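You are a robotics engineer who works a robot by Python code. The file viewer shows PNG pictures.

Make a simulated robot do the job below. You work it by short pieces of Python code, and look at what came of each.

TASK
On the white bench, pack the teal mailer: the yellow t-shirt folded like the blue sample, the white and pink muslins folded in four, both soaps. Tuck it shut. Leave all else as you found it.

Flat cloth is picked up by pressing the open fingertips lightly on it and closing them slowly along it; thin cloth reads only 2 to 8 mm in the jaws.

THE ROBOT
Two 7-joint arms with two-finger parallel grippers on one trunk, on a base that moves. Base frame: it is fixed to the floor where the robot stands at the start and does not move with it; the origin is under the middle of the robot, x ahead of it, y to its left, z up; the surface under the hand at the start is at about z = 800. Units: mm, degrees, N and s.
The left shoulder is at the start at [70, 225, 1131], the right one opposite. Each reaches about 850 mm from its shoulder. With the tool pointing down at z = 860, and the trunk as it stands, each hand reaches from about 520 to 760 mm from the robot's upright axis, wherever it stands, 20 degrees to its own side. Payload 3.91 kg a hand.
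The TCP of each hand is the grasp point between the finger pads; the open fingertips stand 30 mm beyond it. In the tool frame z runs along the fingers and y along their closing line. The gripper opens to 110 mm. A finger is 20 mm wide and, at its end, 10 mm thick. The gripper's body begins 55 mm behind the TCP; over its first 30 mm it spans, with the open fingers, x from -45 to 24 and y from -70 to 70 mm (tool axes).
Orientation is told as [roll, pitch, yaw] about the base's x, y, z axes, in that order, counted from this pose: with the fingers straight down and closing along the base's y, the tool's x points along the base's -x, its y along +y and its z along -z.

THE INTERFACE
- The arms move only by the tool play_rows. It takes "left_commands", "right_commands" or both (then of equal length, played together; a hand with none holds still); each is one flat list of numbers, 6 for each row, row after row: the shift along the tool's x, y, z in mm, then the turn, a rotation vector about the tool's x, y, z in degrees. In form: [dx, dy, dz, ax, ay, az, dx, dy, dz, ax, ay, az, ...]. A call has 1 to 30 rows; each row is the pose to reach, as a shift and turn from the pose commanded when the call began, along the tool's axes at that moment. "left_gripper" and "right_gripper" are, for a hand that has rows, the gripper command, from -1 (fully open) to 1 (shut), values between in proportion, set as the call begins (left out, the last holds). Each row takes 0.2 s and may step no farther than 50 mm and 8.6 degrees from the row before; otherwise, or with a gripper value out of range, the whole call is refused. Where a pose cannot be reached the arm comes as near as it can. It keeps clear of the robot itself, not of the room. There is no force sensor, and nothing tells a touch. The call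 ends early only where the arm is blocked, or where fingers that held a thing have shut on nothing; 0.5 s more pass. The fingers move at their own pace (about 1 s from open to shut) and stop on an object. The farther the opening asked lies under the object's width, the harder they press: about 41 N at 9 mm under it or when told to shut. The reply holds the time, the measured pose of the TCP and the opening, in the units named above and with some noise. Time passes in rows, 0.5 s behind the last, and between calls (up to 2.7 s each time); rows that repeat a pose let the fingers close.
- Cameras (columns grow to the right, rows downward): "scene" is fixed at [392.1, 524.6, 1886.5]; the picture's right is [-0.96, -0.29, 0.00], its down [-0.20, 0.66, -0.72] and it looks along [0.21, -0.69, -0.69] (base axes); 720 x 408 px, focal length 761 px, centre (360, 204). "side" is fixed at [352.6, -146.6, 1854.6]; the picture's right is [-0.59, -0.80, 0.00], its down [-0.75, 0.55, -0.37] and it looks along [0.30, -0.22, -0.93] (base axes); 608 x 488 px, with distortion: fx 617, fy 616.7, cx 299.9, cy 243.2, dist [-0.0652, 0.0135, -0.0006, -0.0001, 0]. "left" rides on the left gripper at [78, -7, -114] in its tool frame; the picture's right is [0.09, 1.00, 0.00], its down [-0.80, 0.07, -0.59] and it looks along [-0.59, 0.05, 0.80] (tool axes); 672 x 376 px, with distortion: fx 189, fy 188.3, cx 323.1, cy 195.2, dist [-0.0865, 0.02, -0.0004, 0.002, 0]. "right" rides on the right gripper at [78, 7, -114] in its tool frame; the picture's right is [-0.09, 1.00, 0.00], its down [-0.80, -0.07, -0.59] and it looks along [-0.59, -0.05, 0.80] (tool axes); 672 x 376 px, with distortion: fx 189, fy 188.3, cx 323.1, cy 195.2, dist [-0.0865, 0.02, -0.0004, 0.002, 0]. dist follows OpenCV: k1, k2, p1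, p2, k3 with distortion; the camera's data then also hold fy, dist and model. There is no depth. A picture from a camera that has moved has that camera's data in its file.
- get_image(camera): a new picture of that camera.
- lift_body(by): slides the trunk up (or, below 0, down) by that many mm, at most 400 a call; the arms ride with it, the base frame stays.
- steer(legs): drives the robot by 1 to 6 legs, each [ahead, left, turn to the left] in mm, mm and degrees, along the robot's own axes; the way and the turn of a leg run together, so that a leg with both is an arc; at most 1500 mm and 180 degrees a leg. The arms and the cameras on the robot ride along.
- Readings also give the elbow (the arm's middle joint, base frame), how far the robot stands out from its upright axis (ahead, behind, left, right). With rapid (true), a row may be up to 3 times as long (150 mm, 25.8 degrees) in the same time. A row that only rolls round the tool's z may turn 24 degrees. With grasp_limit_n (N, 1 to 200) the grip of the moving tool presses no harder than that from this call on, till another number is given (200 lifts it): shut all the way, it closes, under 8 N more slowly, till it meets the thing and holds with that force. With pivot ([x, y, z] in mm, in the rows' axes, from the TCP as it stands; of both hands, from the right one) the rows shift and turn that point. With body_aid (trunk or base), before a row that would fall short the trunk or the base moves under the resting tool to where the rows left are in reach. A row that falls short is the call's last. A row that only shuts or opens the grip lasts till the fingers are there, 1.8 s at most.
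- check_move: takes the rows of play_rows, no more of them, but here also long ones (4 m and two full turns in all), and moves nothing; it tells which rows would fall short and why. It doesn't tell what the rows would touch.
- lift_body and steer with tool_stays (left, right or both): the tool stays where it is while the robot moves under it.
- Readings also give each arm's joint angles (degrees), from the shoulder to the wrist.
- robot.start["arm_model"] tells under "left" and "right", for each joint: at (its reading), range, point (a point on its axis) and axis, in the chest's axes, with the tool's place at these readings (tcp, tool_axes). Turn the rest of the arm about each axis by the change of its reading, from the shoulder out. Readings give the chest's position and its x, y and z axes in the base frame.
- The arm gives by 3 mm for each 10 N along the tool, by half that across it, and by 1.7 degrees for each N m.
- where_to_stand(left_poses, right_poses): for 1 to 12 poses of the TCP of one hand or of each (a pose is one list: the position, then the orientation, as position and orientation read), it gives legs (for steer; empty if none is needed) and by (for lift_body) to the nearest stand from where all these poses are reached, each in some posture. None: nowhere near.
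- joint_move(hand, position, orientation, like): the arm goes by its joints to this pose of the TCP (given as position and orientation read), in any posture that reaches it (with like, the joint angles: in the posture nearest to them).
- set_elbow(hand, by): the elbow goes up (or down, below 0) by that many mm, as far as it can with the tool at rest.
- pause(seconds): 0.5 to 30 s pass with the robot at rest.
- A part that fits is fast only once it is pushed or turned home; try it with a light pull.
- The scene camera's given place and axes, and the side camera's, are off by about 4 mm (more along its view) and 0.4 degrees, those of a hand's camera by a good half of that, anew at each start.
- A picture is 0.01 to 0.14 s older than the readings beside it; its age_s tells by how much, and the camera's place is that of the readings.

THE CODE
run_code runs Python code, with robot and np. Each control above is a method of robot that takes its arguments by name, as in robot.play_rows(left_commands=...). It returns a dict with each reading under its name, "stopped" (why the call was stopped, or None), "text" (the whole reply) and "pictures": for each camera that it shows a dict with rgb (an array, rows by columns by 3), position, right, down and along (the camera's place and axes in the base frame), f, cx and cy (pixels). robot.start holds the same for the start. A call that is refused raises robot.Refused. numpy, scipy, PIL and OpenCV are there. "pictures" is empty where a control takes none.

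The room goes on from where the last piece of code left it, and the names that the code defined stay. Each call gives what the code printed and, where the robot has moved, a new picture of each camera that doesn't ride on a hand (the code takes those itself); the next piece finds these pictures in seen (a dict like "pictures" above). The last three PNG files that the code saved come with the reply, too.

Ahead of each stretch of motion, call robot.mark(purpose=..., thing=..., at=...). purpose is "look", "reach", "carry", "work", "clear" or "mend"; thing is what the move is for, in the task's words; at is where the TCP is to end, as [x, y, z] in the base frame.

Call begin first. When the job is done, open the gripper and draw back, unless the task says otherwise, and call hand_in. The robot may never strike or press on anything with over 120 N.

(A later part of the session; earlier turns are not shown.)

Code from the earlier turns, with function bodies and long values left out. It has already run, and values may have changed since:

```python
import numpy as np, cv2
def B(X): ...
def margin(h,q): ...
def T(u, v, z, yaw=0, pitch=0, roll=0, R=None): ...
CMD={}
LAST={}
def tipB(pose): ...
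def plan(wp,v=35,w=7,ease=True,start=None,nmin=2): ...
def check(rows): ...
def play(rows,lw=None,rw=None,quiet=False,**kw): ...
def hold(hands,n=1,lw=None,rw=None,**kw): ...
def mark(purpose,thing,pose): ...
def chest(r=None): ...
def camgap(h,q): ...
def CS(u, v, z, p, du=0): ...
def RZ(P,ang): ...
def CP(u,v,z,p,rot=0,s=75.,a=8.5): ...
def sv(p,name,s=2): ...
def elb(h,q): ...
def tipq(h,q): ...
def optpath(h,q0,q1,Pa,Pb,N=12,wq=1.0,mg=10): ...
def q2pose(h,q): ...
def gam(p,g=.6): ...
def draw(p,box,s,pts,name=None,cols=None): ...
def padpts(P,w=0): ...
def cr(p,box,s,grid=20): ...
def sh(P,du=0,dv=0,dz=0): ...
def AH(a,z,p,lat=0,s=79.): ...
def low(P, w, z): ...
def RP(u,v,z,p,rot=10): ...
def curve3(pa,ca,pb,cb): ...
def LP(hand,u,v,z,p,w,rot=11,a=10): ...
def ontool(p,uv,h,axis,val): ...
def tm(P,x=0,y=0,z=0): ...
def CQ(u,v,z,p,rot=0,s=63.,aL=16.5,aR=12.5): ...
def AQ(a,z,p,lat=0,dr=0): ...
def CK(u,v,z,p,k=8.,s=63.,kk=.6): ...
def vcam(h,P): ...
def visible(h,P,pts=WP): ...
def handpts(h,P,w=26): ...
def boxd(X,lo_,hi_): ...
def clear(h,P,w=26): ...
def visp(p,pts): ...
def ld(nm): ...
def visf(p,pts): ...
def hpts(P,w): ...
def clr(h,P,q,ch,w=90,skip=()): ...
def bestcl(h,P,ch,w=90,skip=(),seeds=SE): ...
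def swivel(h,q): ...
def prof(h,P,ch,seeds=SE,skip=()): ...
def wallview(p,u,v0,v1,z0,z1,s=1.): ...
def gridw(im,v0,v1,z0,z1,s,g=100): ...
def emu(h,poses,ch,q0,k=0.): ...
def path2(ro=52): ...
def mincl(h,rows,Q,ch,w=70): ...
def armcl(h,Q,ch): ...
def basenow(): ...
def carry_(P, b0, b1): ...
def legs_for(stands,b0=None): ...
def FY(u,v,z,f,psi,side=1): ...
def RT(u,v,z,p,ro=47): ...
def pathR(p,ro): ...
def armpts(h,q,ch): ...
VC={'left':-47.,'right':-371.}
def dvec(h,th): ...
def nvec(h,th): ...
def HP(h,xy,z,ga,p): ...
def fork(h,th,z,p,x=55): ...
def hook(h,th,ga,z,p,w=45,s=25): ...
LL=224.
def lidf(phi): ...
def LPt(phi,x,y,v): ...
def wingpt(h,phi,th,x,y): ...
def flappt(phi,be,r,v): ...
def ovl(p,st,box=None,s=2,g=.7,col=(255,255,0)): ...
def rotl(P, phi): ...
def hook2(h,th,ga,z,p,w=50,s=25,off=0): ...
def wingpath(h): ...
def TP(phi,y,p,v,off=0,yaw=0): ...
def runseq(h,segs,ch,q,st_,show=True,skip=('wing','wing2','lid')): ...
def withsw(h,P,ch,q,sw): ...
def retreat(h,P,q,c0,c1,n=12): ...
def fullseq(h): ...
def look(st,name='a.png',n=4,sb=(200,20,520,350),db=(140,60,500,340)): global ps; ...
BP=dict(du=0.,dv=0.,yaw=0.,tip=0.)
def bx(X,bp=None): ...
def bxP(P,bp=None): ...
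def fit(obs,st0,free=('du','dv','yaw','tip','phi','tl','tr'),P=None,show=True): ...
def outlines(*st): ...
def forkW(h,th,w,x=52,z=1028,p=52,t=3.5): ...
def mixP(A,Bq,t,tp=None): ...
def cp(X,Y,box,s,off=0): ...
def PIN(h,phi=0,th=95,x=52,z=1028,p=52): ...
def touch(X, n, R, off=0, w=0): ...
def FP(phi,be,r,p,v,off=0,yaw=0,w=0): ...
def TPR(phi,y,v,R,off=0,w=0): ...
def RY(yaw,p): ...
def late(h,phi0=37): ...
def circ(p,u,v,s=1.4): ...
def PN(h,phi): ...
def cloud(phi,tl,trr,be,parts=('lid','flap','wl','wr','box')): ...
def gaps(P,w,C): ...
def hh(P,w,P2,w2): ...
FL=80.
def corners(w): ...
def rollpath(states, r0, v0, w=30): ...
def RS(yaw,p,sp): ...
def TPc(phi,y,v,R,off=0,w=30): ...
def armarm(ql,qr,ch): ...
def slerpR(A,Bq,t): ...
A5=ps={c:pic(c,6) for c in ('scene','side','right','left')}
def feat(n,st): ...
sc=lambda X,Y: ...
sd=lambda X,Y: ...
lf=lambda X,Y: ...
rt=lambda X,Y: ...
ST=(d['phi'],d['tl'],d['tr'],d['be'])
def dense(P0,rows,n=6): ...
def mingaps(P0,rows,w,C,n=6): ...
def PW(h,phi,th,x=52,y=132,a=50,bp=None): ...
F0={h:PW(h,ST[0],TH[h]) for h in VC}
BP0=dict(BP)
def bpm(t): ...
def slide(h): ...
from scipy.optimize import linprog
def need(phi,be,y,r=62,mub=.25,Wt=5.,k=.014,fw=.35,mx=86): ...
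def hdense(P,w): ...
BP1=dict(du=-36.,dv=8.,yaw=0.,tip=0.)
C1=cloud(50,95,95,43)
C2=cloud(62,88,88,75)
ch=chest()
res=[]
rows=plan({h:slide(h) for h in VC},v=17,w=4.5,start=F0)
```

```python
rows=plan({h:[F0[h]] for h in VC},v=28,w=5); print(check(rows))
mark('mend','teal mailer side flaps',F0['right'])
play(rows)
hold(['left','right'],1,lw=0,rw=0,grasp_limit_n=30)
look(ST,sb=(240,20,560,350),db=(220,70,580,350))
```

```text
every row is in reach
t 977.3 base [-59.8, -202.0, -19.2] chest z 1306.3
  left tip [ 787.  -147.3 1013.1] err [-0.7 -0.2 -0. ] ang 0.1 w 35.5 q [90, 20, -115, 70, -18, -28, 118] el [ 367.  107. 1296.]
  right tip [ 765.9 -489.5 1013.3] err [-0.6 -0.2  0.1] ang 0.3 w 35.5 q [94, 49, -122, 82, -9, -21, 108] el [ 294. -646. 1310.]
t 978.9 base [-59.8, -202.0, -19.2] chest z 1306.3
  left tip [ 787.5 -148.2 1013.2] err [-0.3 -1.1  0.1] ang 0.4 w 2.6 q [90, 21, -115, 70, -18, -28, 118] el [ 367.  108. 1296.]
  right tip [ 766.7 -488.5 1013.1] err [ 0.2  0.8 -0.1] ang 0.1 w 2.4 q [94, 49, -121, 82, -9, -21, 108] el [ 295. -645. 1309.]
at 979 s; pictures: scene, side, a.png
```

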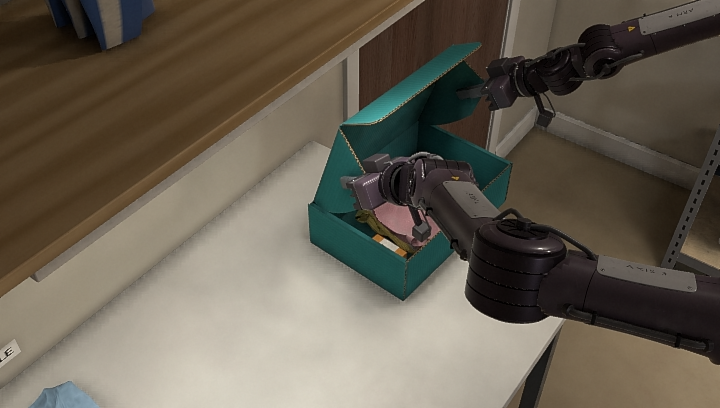

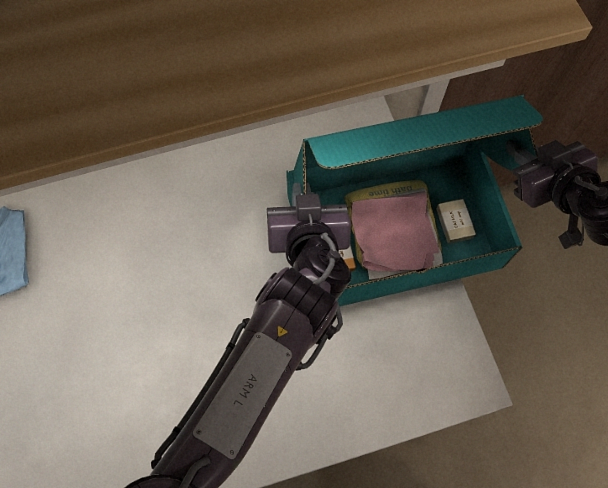

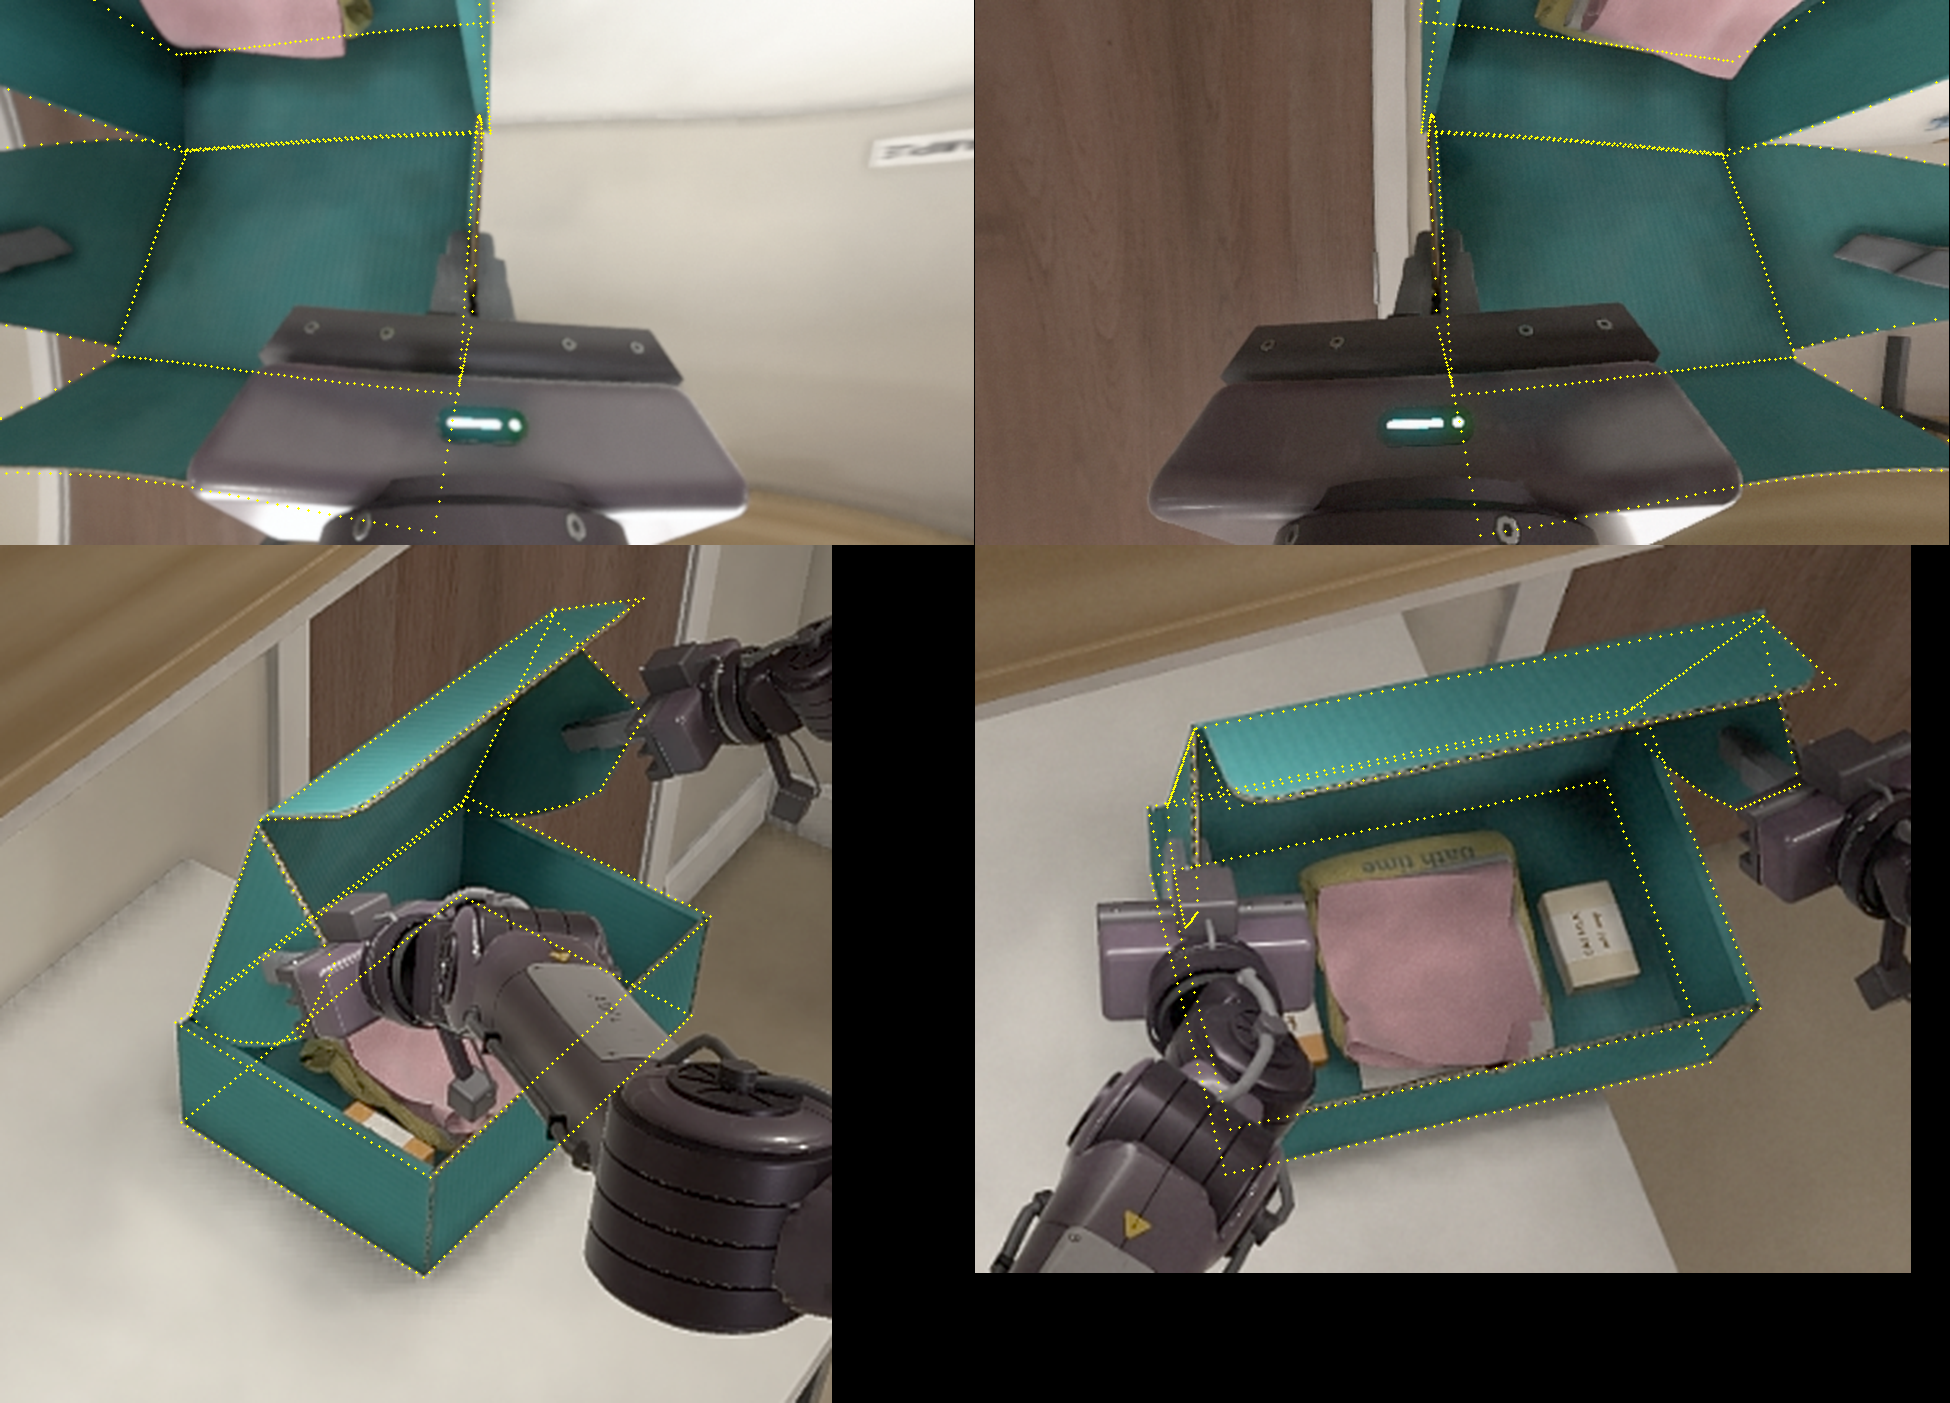

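```python
rows=plan({h:slide(h) for h in VC},v=15,w=4); print(len(rows['left']),check(rows))
mark('mend','teal mailer',rows['right'][-1])
play(rows)
BP.update(BP1)
look((50,95,95,43),sb=(240,40,560,370),db=(160,110,520,390))
```

```text
17 every row is in reach
t 982.9 base [-59.8, -202.0, -19.2] chest z 1306.6
  left tip [710.8 -41.1 949.7] err [0.2 0.9 0.5] ang 0.7 w 2.6 q [75, 18, -148, 69, 55, -63, 103] el [ 354.  104. 1216.]
  right tip [ 710.9 -355.8  949.5] err [0.4 1.6 0.4] ang 0.4 w 2.7 q [74, 17, -147, 68, 55, -66, 103] el [ 358. -508. 1213.]
at 983 s; pictures: scene, side, a.png
```

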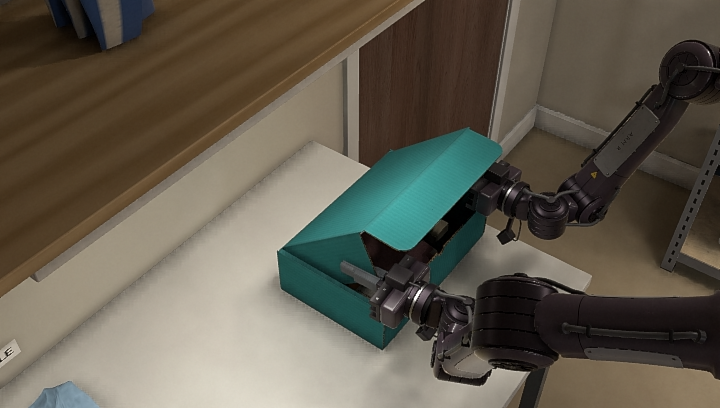

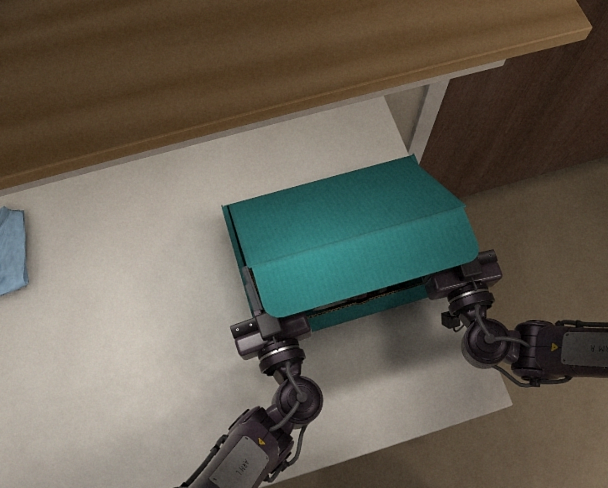

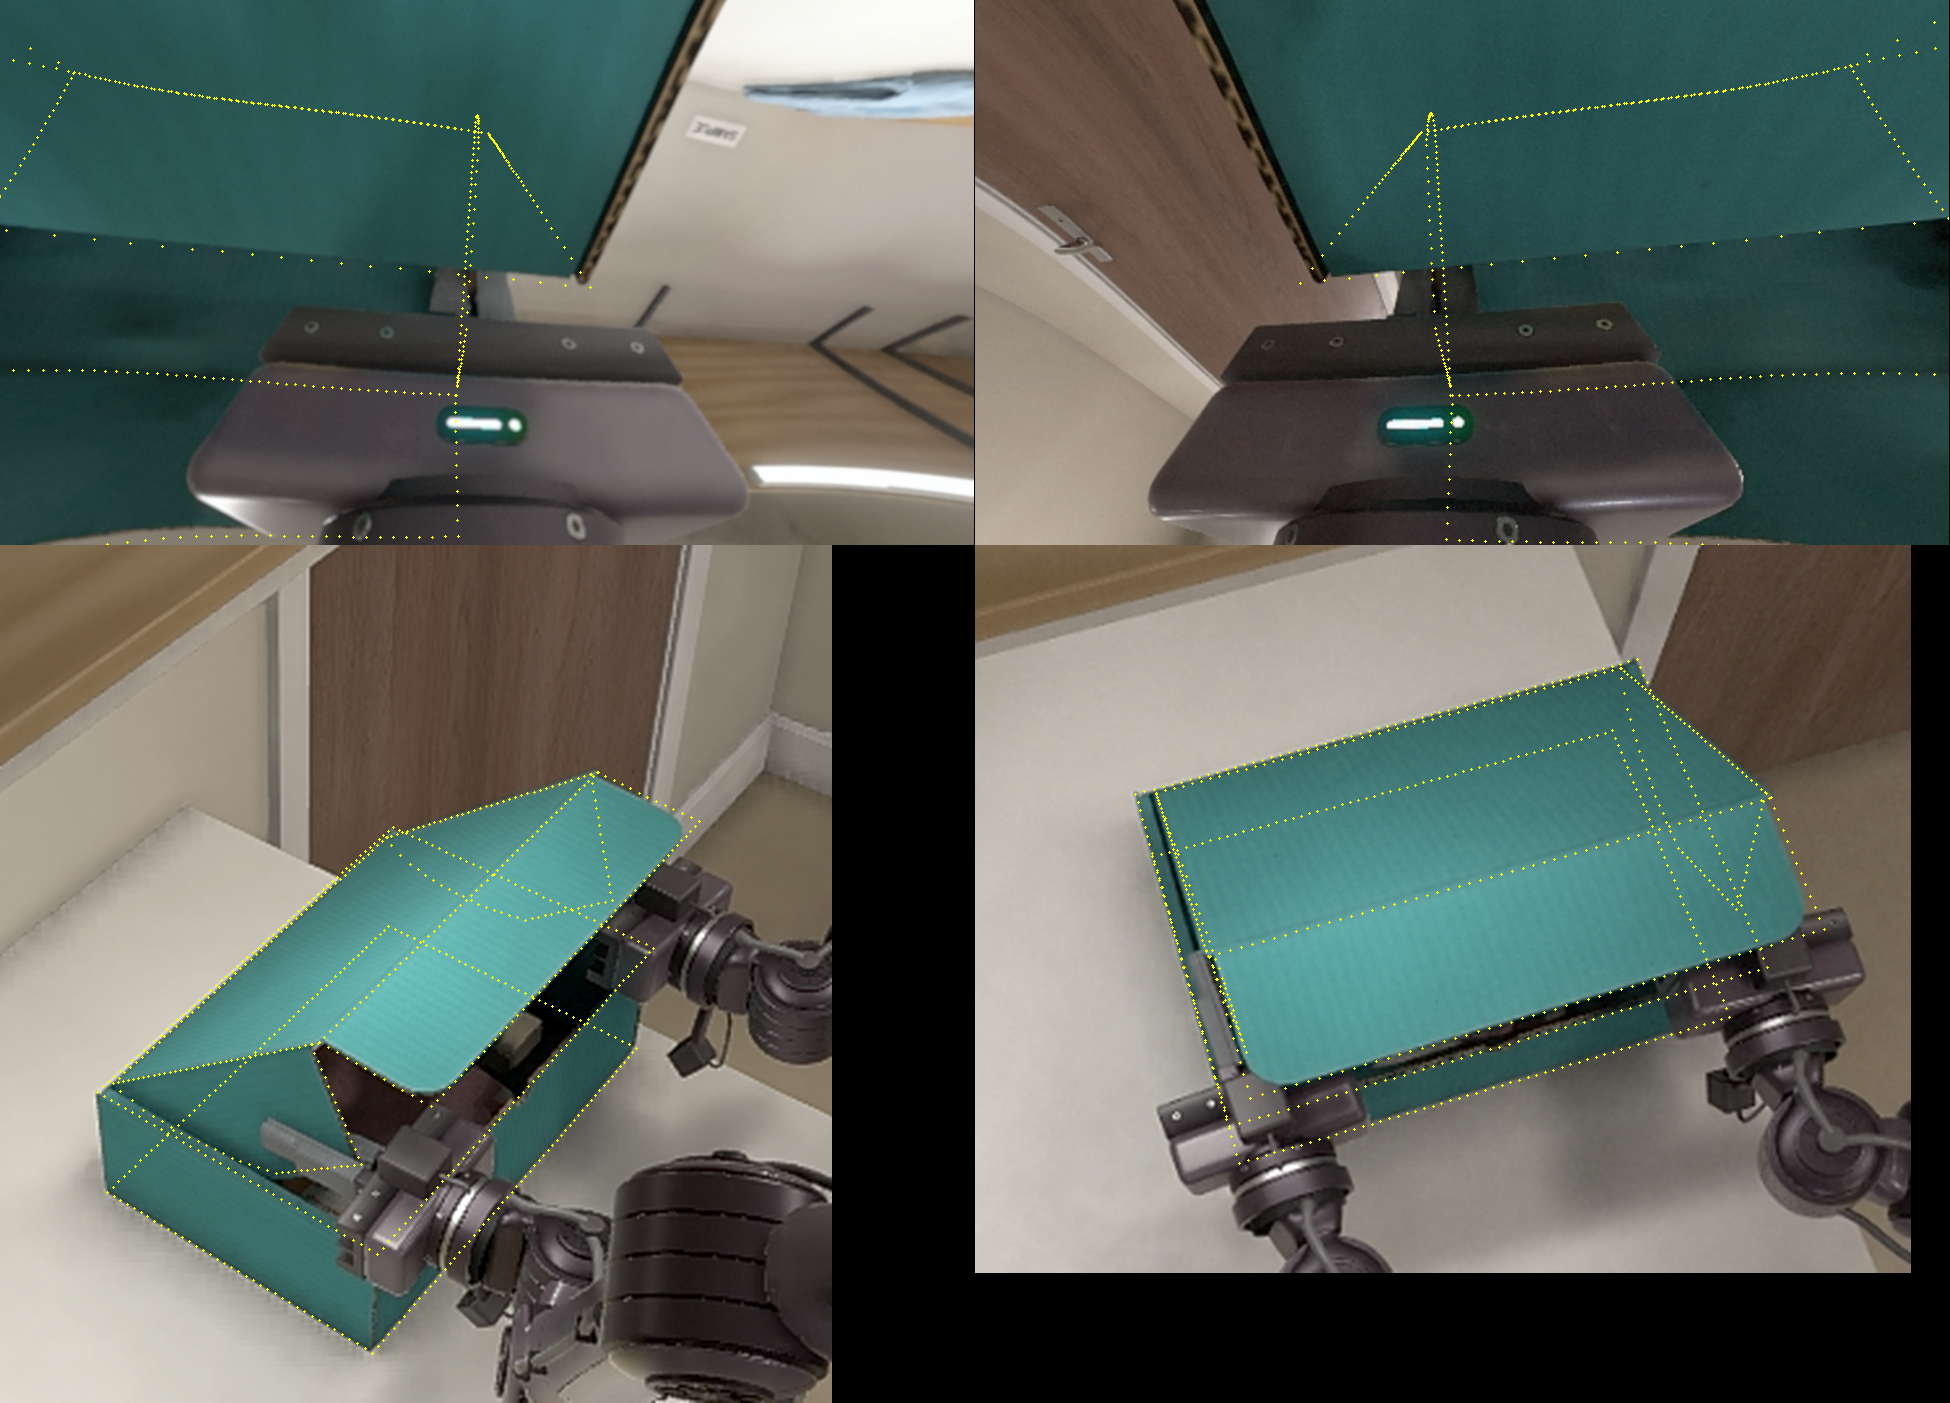

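```python
BP.update(du=-36.,dv=9.,yaw=0.)
stC=[(62,44,30,62,0,0),(62,55,30,64,0,0),(62,66,30,68,0,0),(62,77,30,73,0,0),(62,88,30,79,0,0),(62.5,98,30,85,0,0),(63.5,107,30,89,0,0),(65,114,30,92,0,0),(68,114,30,93,0,0),(71,113,30,94,0,0)]
WR_=20
PC,infoC=rollpath(stC,66,-195,w=WR_)
CC=[cloud(i[0],88,88,i[1]) for i in infoC]; ch=chest()
q=np.array([90,30,-120,105,0,-40,110.]); QC=[]
for P,i,C in zip(PC,infoC,CC):
    q,er=emu('right',[P],ch,q)[0]; QC.append(q)
    print(i,tipB(P).round().astype(int),q.round().astype(int),round(er,1),round(camgap('right',q)),gaps(P,WR_,{'box':C['box']}),hdense(P,WR_)['cam'][:,2].min().round(),bx(flappt(i[0],i[1],FL,-208)).round())
res=[]
for yaw in (-20,-30,-40,-50):
  for p in (26,30,34):
    for sp in (-35,-22,-10,5):
      R=RS(yaw,p,sp); cl=[]; mg=[]; q=np.array([100,20,-115,60,-20,25,110.+sp])
      for f,y,Cq,j in ((50,150,C1,None),(62,105,CC[0],0),(62,105,CC[4],4),(71,105,CC[9],9)):
        Pq=TPc(f,y,-195,R,w=30); q,er=emu('left',[Pq],ch,q)[0]
        g=gaps(Pq,30,{k:Cq[k] for k in ('lid','flap')}); cl.append((round(g['body'][0]),round(g['cam'][0]),99 if j is None else hh(Pq,30,PC[j],WR_)-10))
        mg.append(round(margin('left',q).min()) if er<1 else -99)
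      res.append((min(min(c) for c in cl),min(mg),yaw,p,sp,cl,mg))
for r_ in sorted([x for x in res if x[1]>15],key=lambda x:-x[0])[:8]: print(r_)
```

```text
(62, 44, 1, [81.0, 66.0, 69.0, 53.0]) [ 579 -186 1001] [  91   33 -126  111    6  -44  102] 0.1 164 {'fing': (93.6, 'box'), 'body': (139.0, 'box'), 'cam': (177.8, 'box')} 973.0 [ 570. -199.  987.]
(62, 55, 1, [80.0, 66.0, 65.0, 51.0]) [ 584 -186  990] [  90   31 -129  108   13  -44   99] 0.0 162 {'fing': (81.0, 'box'), 'body': (124.9, 'box'), 'cam': (166.5, 'box')} 956.0 [ 576. -199.  973.]
(62, 66, 1, [79.0, 66.0, 62.0, 49.0]) [ 590 -186  979] [  87   29 -133  105   25  -43   93] 0.0 159 {'fing': (68.6, 'box'), 'body': (108.5, 'box'), 'cam': (152.1, 'box')} 934.0 [ 584. -199.  960.]
(62, 77, 1, [76.0, 66.0, 59.0, 48.0]) [ 597 -187  970] [  84   26 -137  100   38  -42   88] 0.0 156 {'fing': (57.3, 'box'), 'body': (90.9, 'box'), 'cam': (136.2, 'box')} 912.0 [ 595. -199.  949.]
(62, 88, 1, [74.0, 66.0, 55.0, 47.0]) [ 607 -187  963] [  80   22 -141   93   50  -40   84] 0.1 154 {'fing': (48.3, 'box'), 'body': (72.4, 'box'), 'cam': (119.5, 'box')} 889.0 [ 607. -199.  940.]
(62.5, 98, 1, [71.0, 66.0, 52.0, 47.0]) [ 616 -188  956] [  75   19 -142   84   59  -38   82] 0.1 154 {'fing': (41.3, 'box'), 'body': (54.1, 'box'), 'cam': (104.5, 'box')} 867.0 [ 620. -199.  932.]
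(63.5, 107, 1, [69.0, 66.0, 49.0, 46.0]) [ 624 -188  949] [  71   16 -142   77   64  -36   82] 0.0 156 {'fing': (34.1, 'box'), 'body': (38.6, 'box'), 'cam': (92.5, 'box')} 851.0 [ 631. -199.  925.]
(65, 114, 1, [66.0, 66.0, 46.0, 46.0]) [ 631 -189  943] [  67   14 -142   70   67  -34   83] 0.0 157 {'fing': (26.1, 'box'), 'body': (26.4, 'box'), 'cam': (81.7, 'box')} 837.0 [ 641. -199.  919.]
(68, 114, 1, [65.0, 66.0, 45.0, 46.0]) [ 630 -189  932] [  64   13 -142   66   68  -33   83] 0.0 158 {'fing': (14.8, 'box'), 'body': (24.8, 'box'), 'cam': (81.5, 'box')} 823.0 [ 640. -199.  908.]
(71, 113, 3, [65.0, 66.0, 45.0, 46.0]) [ 628 -189  921] [  61   11 -143   62   70  -33   84] 0.0 159 {'fing': (3.9, 'box'), 'body': (26.6, 'box'), 'cam': (82.1, 'box')} 809.0 [ 639. -199.  897.]
(22, 19, -50, 30, -35, [(27, 30, 99), (38, 22, 42), (38, 23, 62), (44, 37, 84)], [30, 19, 19, 21])
(19, 18, -30, 26, -10, [(26, 29, 99), (38, 19, 55), (38, 19, 64), (52, 36, 83)], [27, 18, 18, 19])
(19, 22, -30, 30, -22, [(20, 26, 99), (34, 22, 19), (34, 26, 47), (43, 38, 72)], [29, 22, 22, 23])
(18, 21, -40, 30, -35, [(18, 31, 99), (31, 25, 31), (31, 27, 55), (40, 40, 78)], [30, 21, 21, 23])
(17, 23, -40, 30, -22, [(24, 17, 99), (40, 19, 31), (40, 22, 51), (47, 34, 76)], [33, 23, 23, 24])
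(15, 19, -20, 30, 5, [(19, 23, 99), (25, 15, 49), (25, 15, 55), (39, 30, 73)], [22, 19, 19, 19])
(14, 21, -20, 30, -10, [(21, 20, 99), (35, 14, 33), (35, 19, 44), (47, 37, 67)], [32, 25, 25, 21])
(14, 26, -50, 34, -35, [(21, 21, 99), (32, 14, 36), (32, 17, 55), (38, 29, 78)], [35, 26, 26, 28])
at 983 s; pictures: none, as the robot has not moved
```

```python
Rt=RS(-45,30,-30); VL=-195; WL=32
e=CMD['left']; C=cloud(50,88,95,44)
pc=TPc(50,150,VL,Rt,off=0,w=WL)
L1=[tm(e,0,0,-50),tm(e,0,0,-92),T(615,5,955,R=slerpR(e[1],Rt,.08)),T(655,62,978,R=slerpR(e[1],Rt,.42)),T(725,50,1005,R=slerpR(e[1],Rt,.8)),TPc(50,140,VL+135,slerpR(e[1],Rt,.97),off=24,w=WL),TPc(50,148,VL+35,Rt,off=13,w=WL),pc]
rows=plan({'left':L1},v=38,w=7.5); print(len(rows['left']),check(rows))
Q=emu('left',rows['left'],chest(),np.array(LAST['r']['left_joint angles'])); G=mingaps(e,rows['left'],WL,C)
for P,(q,er),g in zip(rows['left'],Q,G): print(tipB(P).round().astype(int),q.round().astype(int),round(er,1),g,hh(P,WL,CMD['right'],3),clr('left',P,q,chest(),30,skip=('wing','wing2','lid','box')))
```

```text
19 every row is in reach
[698 -43 949] [  73   20 -145   70   59  -63   97] 0.0 ((3.7, 'wl'), (19.3, 'box'), (34.7, 'box')) 158 (93, 'bench-arm')
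[665 -45 949] [  70   21 -145   74   72  -63   84] 0.0 ((3.7, 'wl'), (21.9, 'box'), (50.4, 'box')) 158 (88, 'bench-arm')
[624 -47 949] [  69   23 -145   81   82  -62   73] 8.9 ((3.7, 'wl'), (45.4, 'flap'), (85.1, 'box')) 160 (82, 'bench-arm')
[616 -27 951] [  70   28 -145   85   82  -59   72] 6.8 ((24.2, 'wl'), (69.5, 'flap'), (121.3, 'box')) 184 (93, 'bench-arm')
[615  11 956] [  74   37 -145   93   74  -53   77] 0.1 ((28.8, 'wl'), (68.3, 'flap'), (130.5, 'box')) 224 (121, 'bench-arm')
[623  34 962] [  82   47 -145   99   57  -46   87] 0.0 ((36.8, 'wl'), (56.7, 'flap'), (135.7, 'box')) 252 (152, 'bench-arm')
[638  53 970] [  91   54 -144  102   36  -38   98] 0.0 ((51.0, 'wl'), (44.3, 'flap'), (140.4, 'box')) 275 (182, 'bench-arm')
[654  62 977] [  98   57 -142  102   17  -30  106] 0.0 ((64.6, 'wl'), (41.8, 'flap'), (139.1, 'flap')) 288 (208, 'bench-arm')
[670  61 985] [ 102   57 -139   99    3  -21  113] 0.2 ((70.8, 'wl'), (44.3, 'flap'), (125.1, 'flap')) 294 (232, 'bench-arm')
[689  59 993] [ 105   53 -137   93   -8  -10  119] 0.1 ((68.1, 'wl'), (46.1, 'flap'), (113.9, 'flap')) 300 (215, 'shelf-arm')
[ 709   55 1001] [ 106   48 -135   84  -15    1  122] 0.1 ((65.7, 'lid'), (48.6, 'flap'), (109.8, 'flap')) 305 (167, 'shelf-arm')
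[ 728   48 1006] [ 106   41 -134   75  -20   12  123] 0.1 ((61.2, 'lid'), (50.9, 'flap'), (109.5, 'flap')) 308 (128, 'shelf-arm')
[ 750   23 1010] [ 104   32 -133   63  -24   22  125] 0.1 ((38.8, 'lid'), (41.9, 'flap'), (95.1, 'flap')) 293 (93, 'shelf-arm')
[ 767  -16 1013] [ 101   23 -133   52  -27   30  127] 0.2 ((22.0, 'lid'), (38.6, 'flap'), (67.8, 'flap')) 267 (69, 'shelf-arm')
[ 769  -51 1013] [ 100   18 -132   48  -29   32  129] 0.0 ((23.9, 'lid'), (44.6, 'flap'), (45.6, 'flap')) 239 (64, 'shelf-arm')
[ 764  -88 1012] [ 100   15 -131   48  -30   31  131] 0.0 ((21.6, 'lid'), (45.3, 'flap'), (35.0, 'flap')) 208 (63, 'shelf-arm')
[ 758 -125 1010] [  99   11 -130   49  -31   29  133] 0.0 ((15.9, 'lid'), (40.4, 'flap'), (26.2, 'flap')) 177 (65, 'shelf-arm')
[ 750 -156 1004] [  99    9 -129   49  -32   26  135] 0.0 ((6.8, 'lid'), (31.0, 'flap'), (20.9, 'flap')) 149 (72, 'shelf-arm')
[ 747 -168 1000] [  99    8 -128   50  -32   25  136] 0.1 ((1.8, 'lid'), (26.0, 'flap'), (17.7, 'flap')) 138 (76, 'shelf-arm')
at 983 s; pictures: scene, side
```

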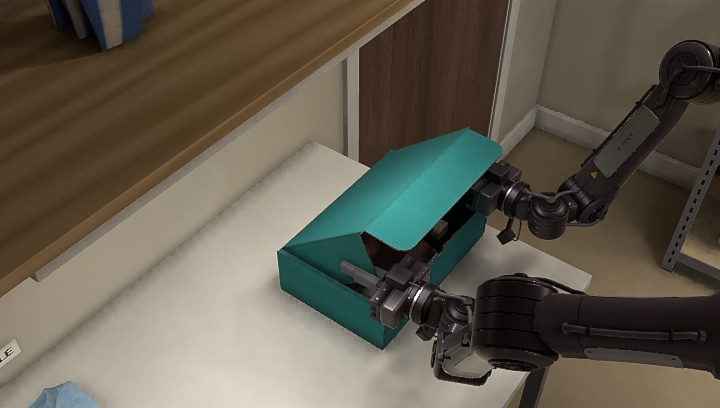

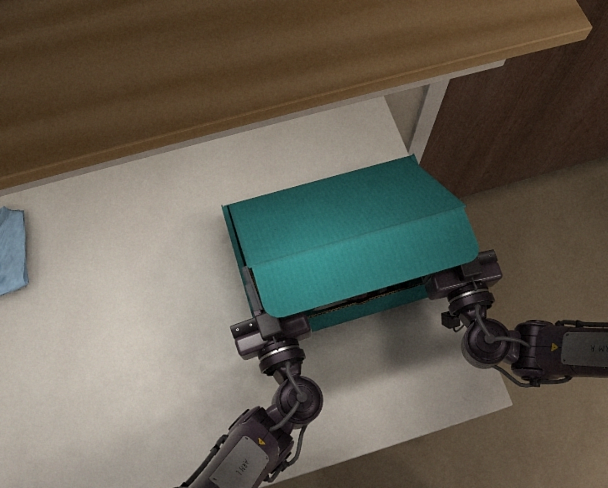

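```python
VL=-203
pc=TPc(50,150,VL,Rt,off=-.5,w=WL)
L1=[T(668,-36,952,R=RY(2,86)),T(622,-33,960,R=RY(-5,80)),T(617,12,966,R=slerpR(e[1],Rt,.2)),T(657,62,982,R=slerpR(e[1],Rt,.46)),T(725,50,1006,R=slerpR(e[1],Rt,.8)),TPc(50,140,VL+140,slerpR(e[1],Rt,.97),off=25,w=WL),TPc(50,148,VL+35,Rt,off=14,w=WL),pc]
rows=plan({'left':L1},v=38,w=7.5); print(len(rows['left']),check(rows))
Q=emu('left',rows['left'],chest(),np.array(LAST['r']['left_joint angles'])); G=mingaps(e,rows['left'],WL,C)
for P,(q,er),g in list(zip(rows['left'],Q,G)): print(tipB(P).round().astype(int),q.round().astype(int),round(er,1),g)
```

```text
18 every row is in reach
[699 -40 950] [  74   20 -145   71   58  -63   97] 0.0 ((4.3, 'wl'), (19.8, 'box'), (34.9, 'box'))
[666 -36 952] [  75   25 -145   81   64  -61   86] 0.0 ((7.5, 'wl'), (25.3, 'box'), (51.7, 'box'))
[627 -34 958] [  78   34 -145   94   65  -53   78] 0.0 ((13.5, 'wl'), (34.2, 'flap'), (89.6, 'box'))
[618  -9 963] [  81   40 -145   99   61  -51   82] 0.0 ((25.0, 'wl'), (50.5, 'flap'), (128.4, 'box'))
[619  25 969] [  85   48 -145  103   51  -47   89] 0.0 ((31.0, 'wl'), (54.0, 'flap'), (140.6, 'box'))
[635  49 975] [  93   56 -144  105   30  -37  100] 0.0 ((47.0, 'wl'), (41.9, 'flap'), (146.8, 'box'))
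[655  62 981] [ 100   58 -141  102   12  -27  108] 0.0 ((62.7, 'wl'), (40.4, 'flap'), (135.8, 'flap'))
[674  61 989] [ 104   56 -139   98   -1  -18  115] 0.2 ((70.6, 'wl'), (45.6, 'flap'), (122.1, 'flap'))
[695  58 997] [ 106   52 -136   90  -11   -6  120] 0.1 ((68.1, 'wl'), (47.6, 'flap'), (112.5, 'flap'))
[ 716   53 1004] [ 107   46 -135   81  -17    5  123] 0.1 ((64.9, 'lid'), (49.8, 'flap'), (110.0, 'flap'))
[ 735   43 1008] [ 105   39 -134   71  -21   15  124] 0.1 ((56.3, 'lid'), (50.9, 'flap'), (108.2, 'flap'))
[ 756   12 1012] [ 103   29 -133   59  -25   25  126] 0.1 ((30.5, 'lid'), (40.0, 'flap'), (87.1, 'flap'))
[ 769  -27 1014] [ 100   21 -132   50  -28   31  128] 0.1 ((22.0, 'lid'), (39.6, 'flap'), (60.3, 'flap'))
[ 769  -61 1013] [ 100   17 -132   48  -29   32  129] 0.0 ((25.8, 'lid'), (47.1, 'flap'), (42.1, 'flap'))
[ 765  -98 1012] [ 100   13 -131   48  -30   31  132] 0.0 ((22.2, 'lid'), (46.0, 'flap'), (32.9, 'flap'))
[ 758 -134 1010] [  99   10 -130   48  -31   29  134] 0.0 ((16.7, 'lid'), (41.1, 'flap'), (26.9, 'flap'))
[ 750 -165 1004] [  99    8 -129   49  -32   26  136] 0.0 ((6.7, 'lid'), (31.1, 'flap'), (21.0, 'flap'))
[ 746 -176 1000] [  98    7 -128   49  -32   25  137] 0.1 ((2.2, 'lid'), (25.5, 'flap'), (17.3, 'flap'))
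at 983 s; pictures: scene, side
```

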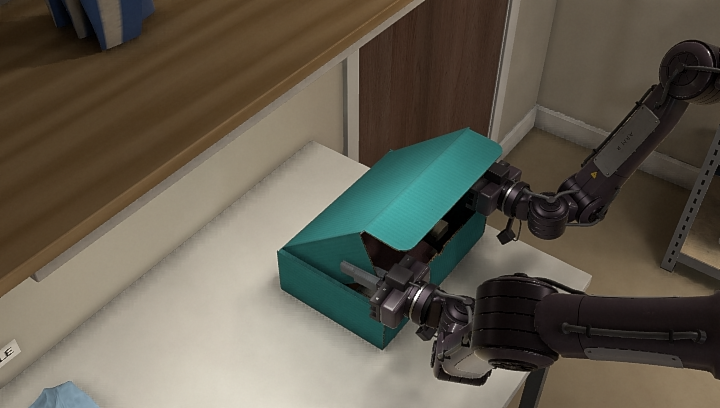

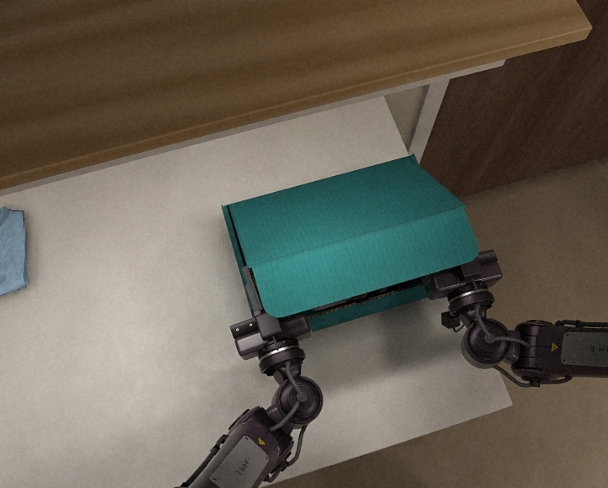

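```python
rows=plan({'left':L1[:5]},v=38,w=7.5); print(len(rows['left']),check(rows),min(g[0] for g in mingaps(e,rows['left'],WL,C)[2:]))
mark('reach','teal mailer lid',pc)
hold(['left'],1,lw=WL)
play(rows)
look((50,88,95,44),sb=(240,40,560,370),db=(160,110,520,390))
```

```text
11 every row is in reach (13.7, 'wl')
t 984.3 base [-59.8, -202.0, -19.2] chest z 1306.6
  left tip [710.4 -41.4 949.8] err [-0.2  0.6  0.7] ang 0.1 w 31.6 q [75, 19, -148, 69, 55, -64, 103] el [ 354.  104. 1216.]
  right tip [ 710.6 -355.7  949.2] err [0.  1.7 0.1] ang 0.2 w 2.6 q [74, 17, -147, 69, 54, -66, 103] el [ 357. -509. 1213.]
t 987.5 base [-59.8, -202.0, -19.2] chest z 1305.6
  left tip [ 724.3   50.6 1005.7] err [-0.7  0.6 -0.3] ang 0.2 w 31.6 q [96, 48, -114, 76, -31, 6, 112] el [ 292.  231. 1318.]
  right tip [ 710.8 -355.7  949.5] err [0.2 1.8 0.3] ang 0.1 w 2.6 q [75, 17, -147, 69, 54, -65, 103] el [ 358. -510. 1213.]
at 988 s; pictures: scene, side, a.png
```

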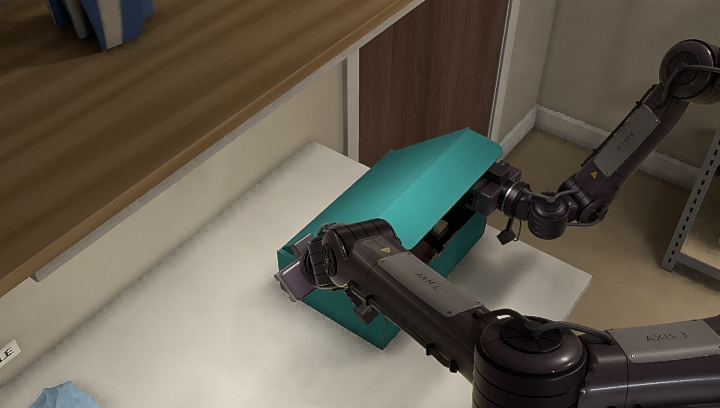

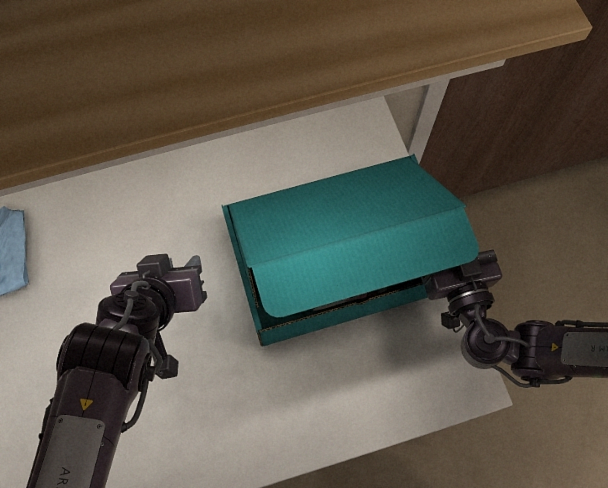

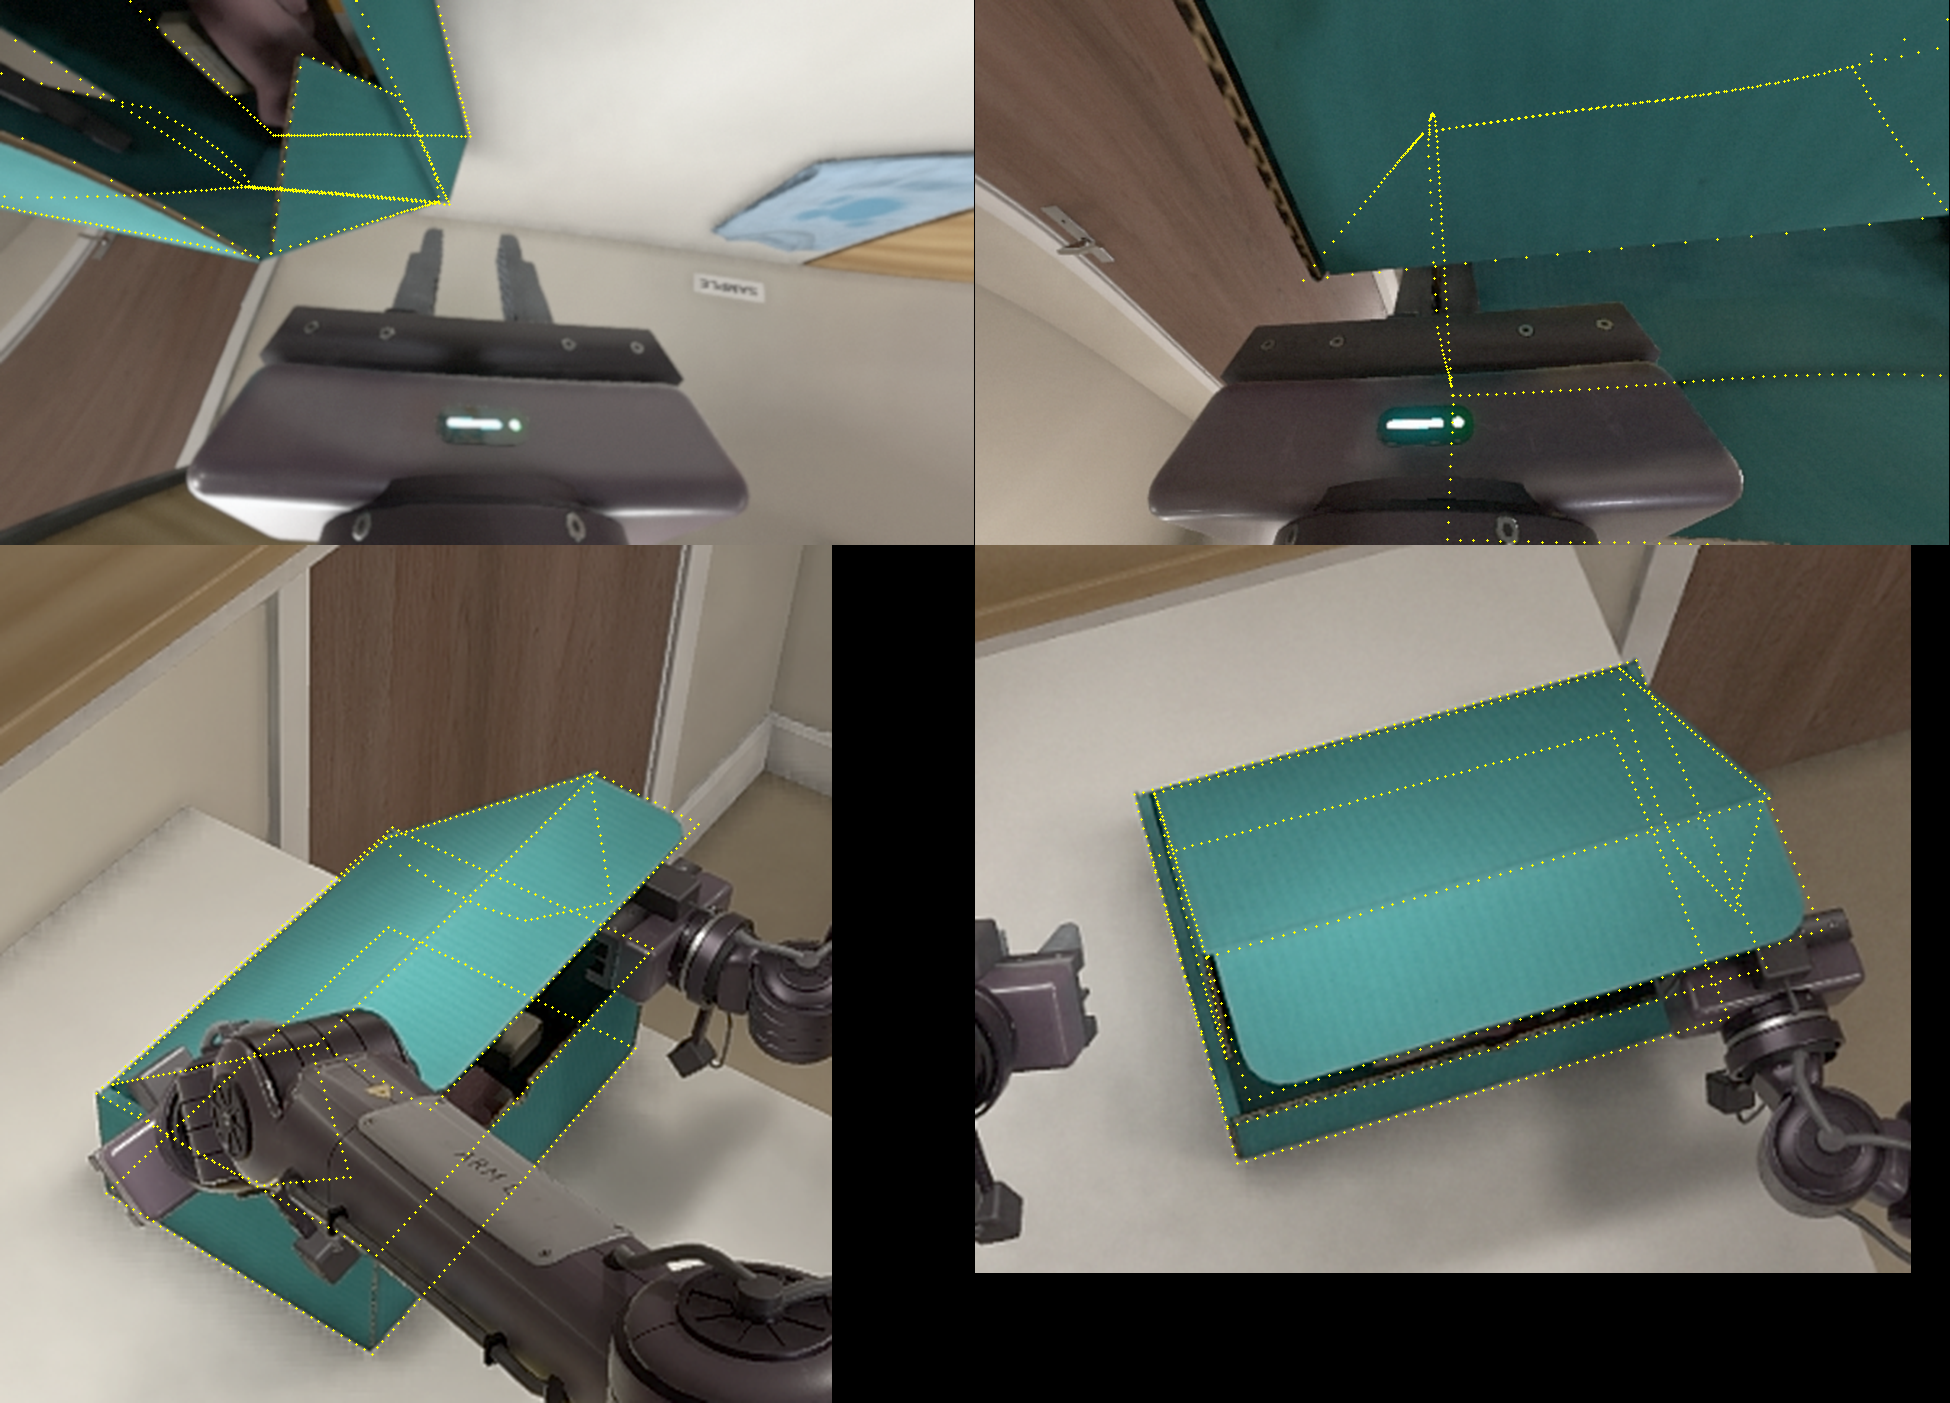

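```python
A6=ps
rows=plan({'left':L1[5:]},v=34,w=7); print(len(rows['left']),check(rows),mingaps(CMD['left'],rows['left'],WL,C))
mark('reach','teal mailer lid',pc)
play(rows)
look((50,88,95,44),sb=(240,40,560,370),db=(160,110,520,390))
```

```text
9 every row is in reach [((54.5, 'lid'), (48.3, 'flap'), (105.3, 'flap')), ((33.2, 'lid'), (38.8, 'flap'), (88.8, 'flap')), ((22.7, 'lid'), (38.0, 'flap'), (70.2, 'flap')), ((23.8, 'wl'), (43.9, 'flap'), (51.2, 'flap')), ((24.8, 'lid'), (47.9, 'flap'), (39.2, 'flap')), ((21.1, 'lid'), (45.1, 'flap'), (30.6, 'flap')), ((16.0, 'lid'), (40.4, 'flap'), (26.6, 'flap')), ((6.2, 'lid'), (30.5, 'flap'), (20.6, 'flap')), ((2.2, 'lid'), (25.5, 'flap'), (17.3, 'flap'))]
t 990.5 base [-59.8, -202.0, -19.2] chest z 1310.1
  left tip [ 746.6 -174.9 1000.7] err [0.3 0.6 0.7] ang 0.4 w 31.6 q [93, 10, -112, 47, -44, 17, 123] el [ 378.   55. 1317.]
  right tip [ 710.9 -356.3  949. ] err [ 0.3  1.2 -0.1] ang 0.3 w 2.6 q [74, 17, -147, 68, 54, -65, 103] el [ 357. -508. 1214.]
at 991 s; pictures: scene, side, a.png
```

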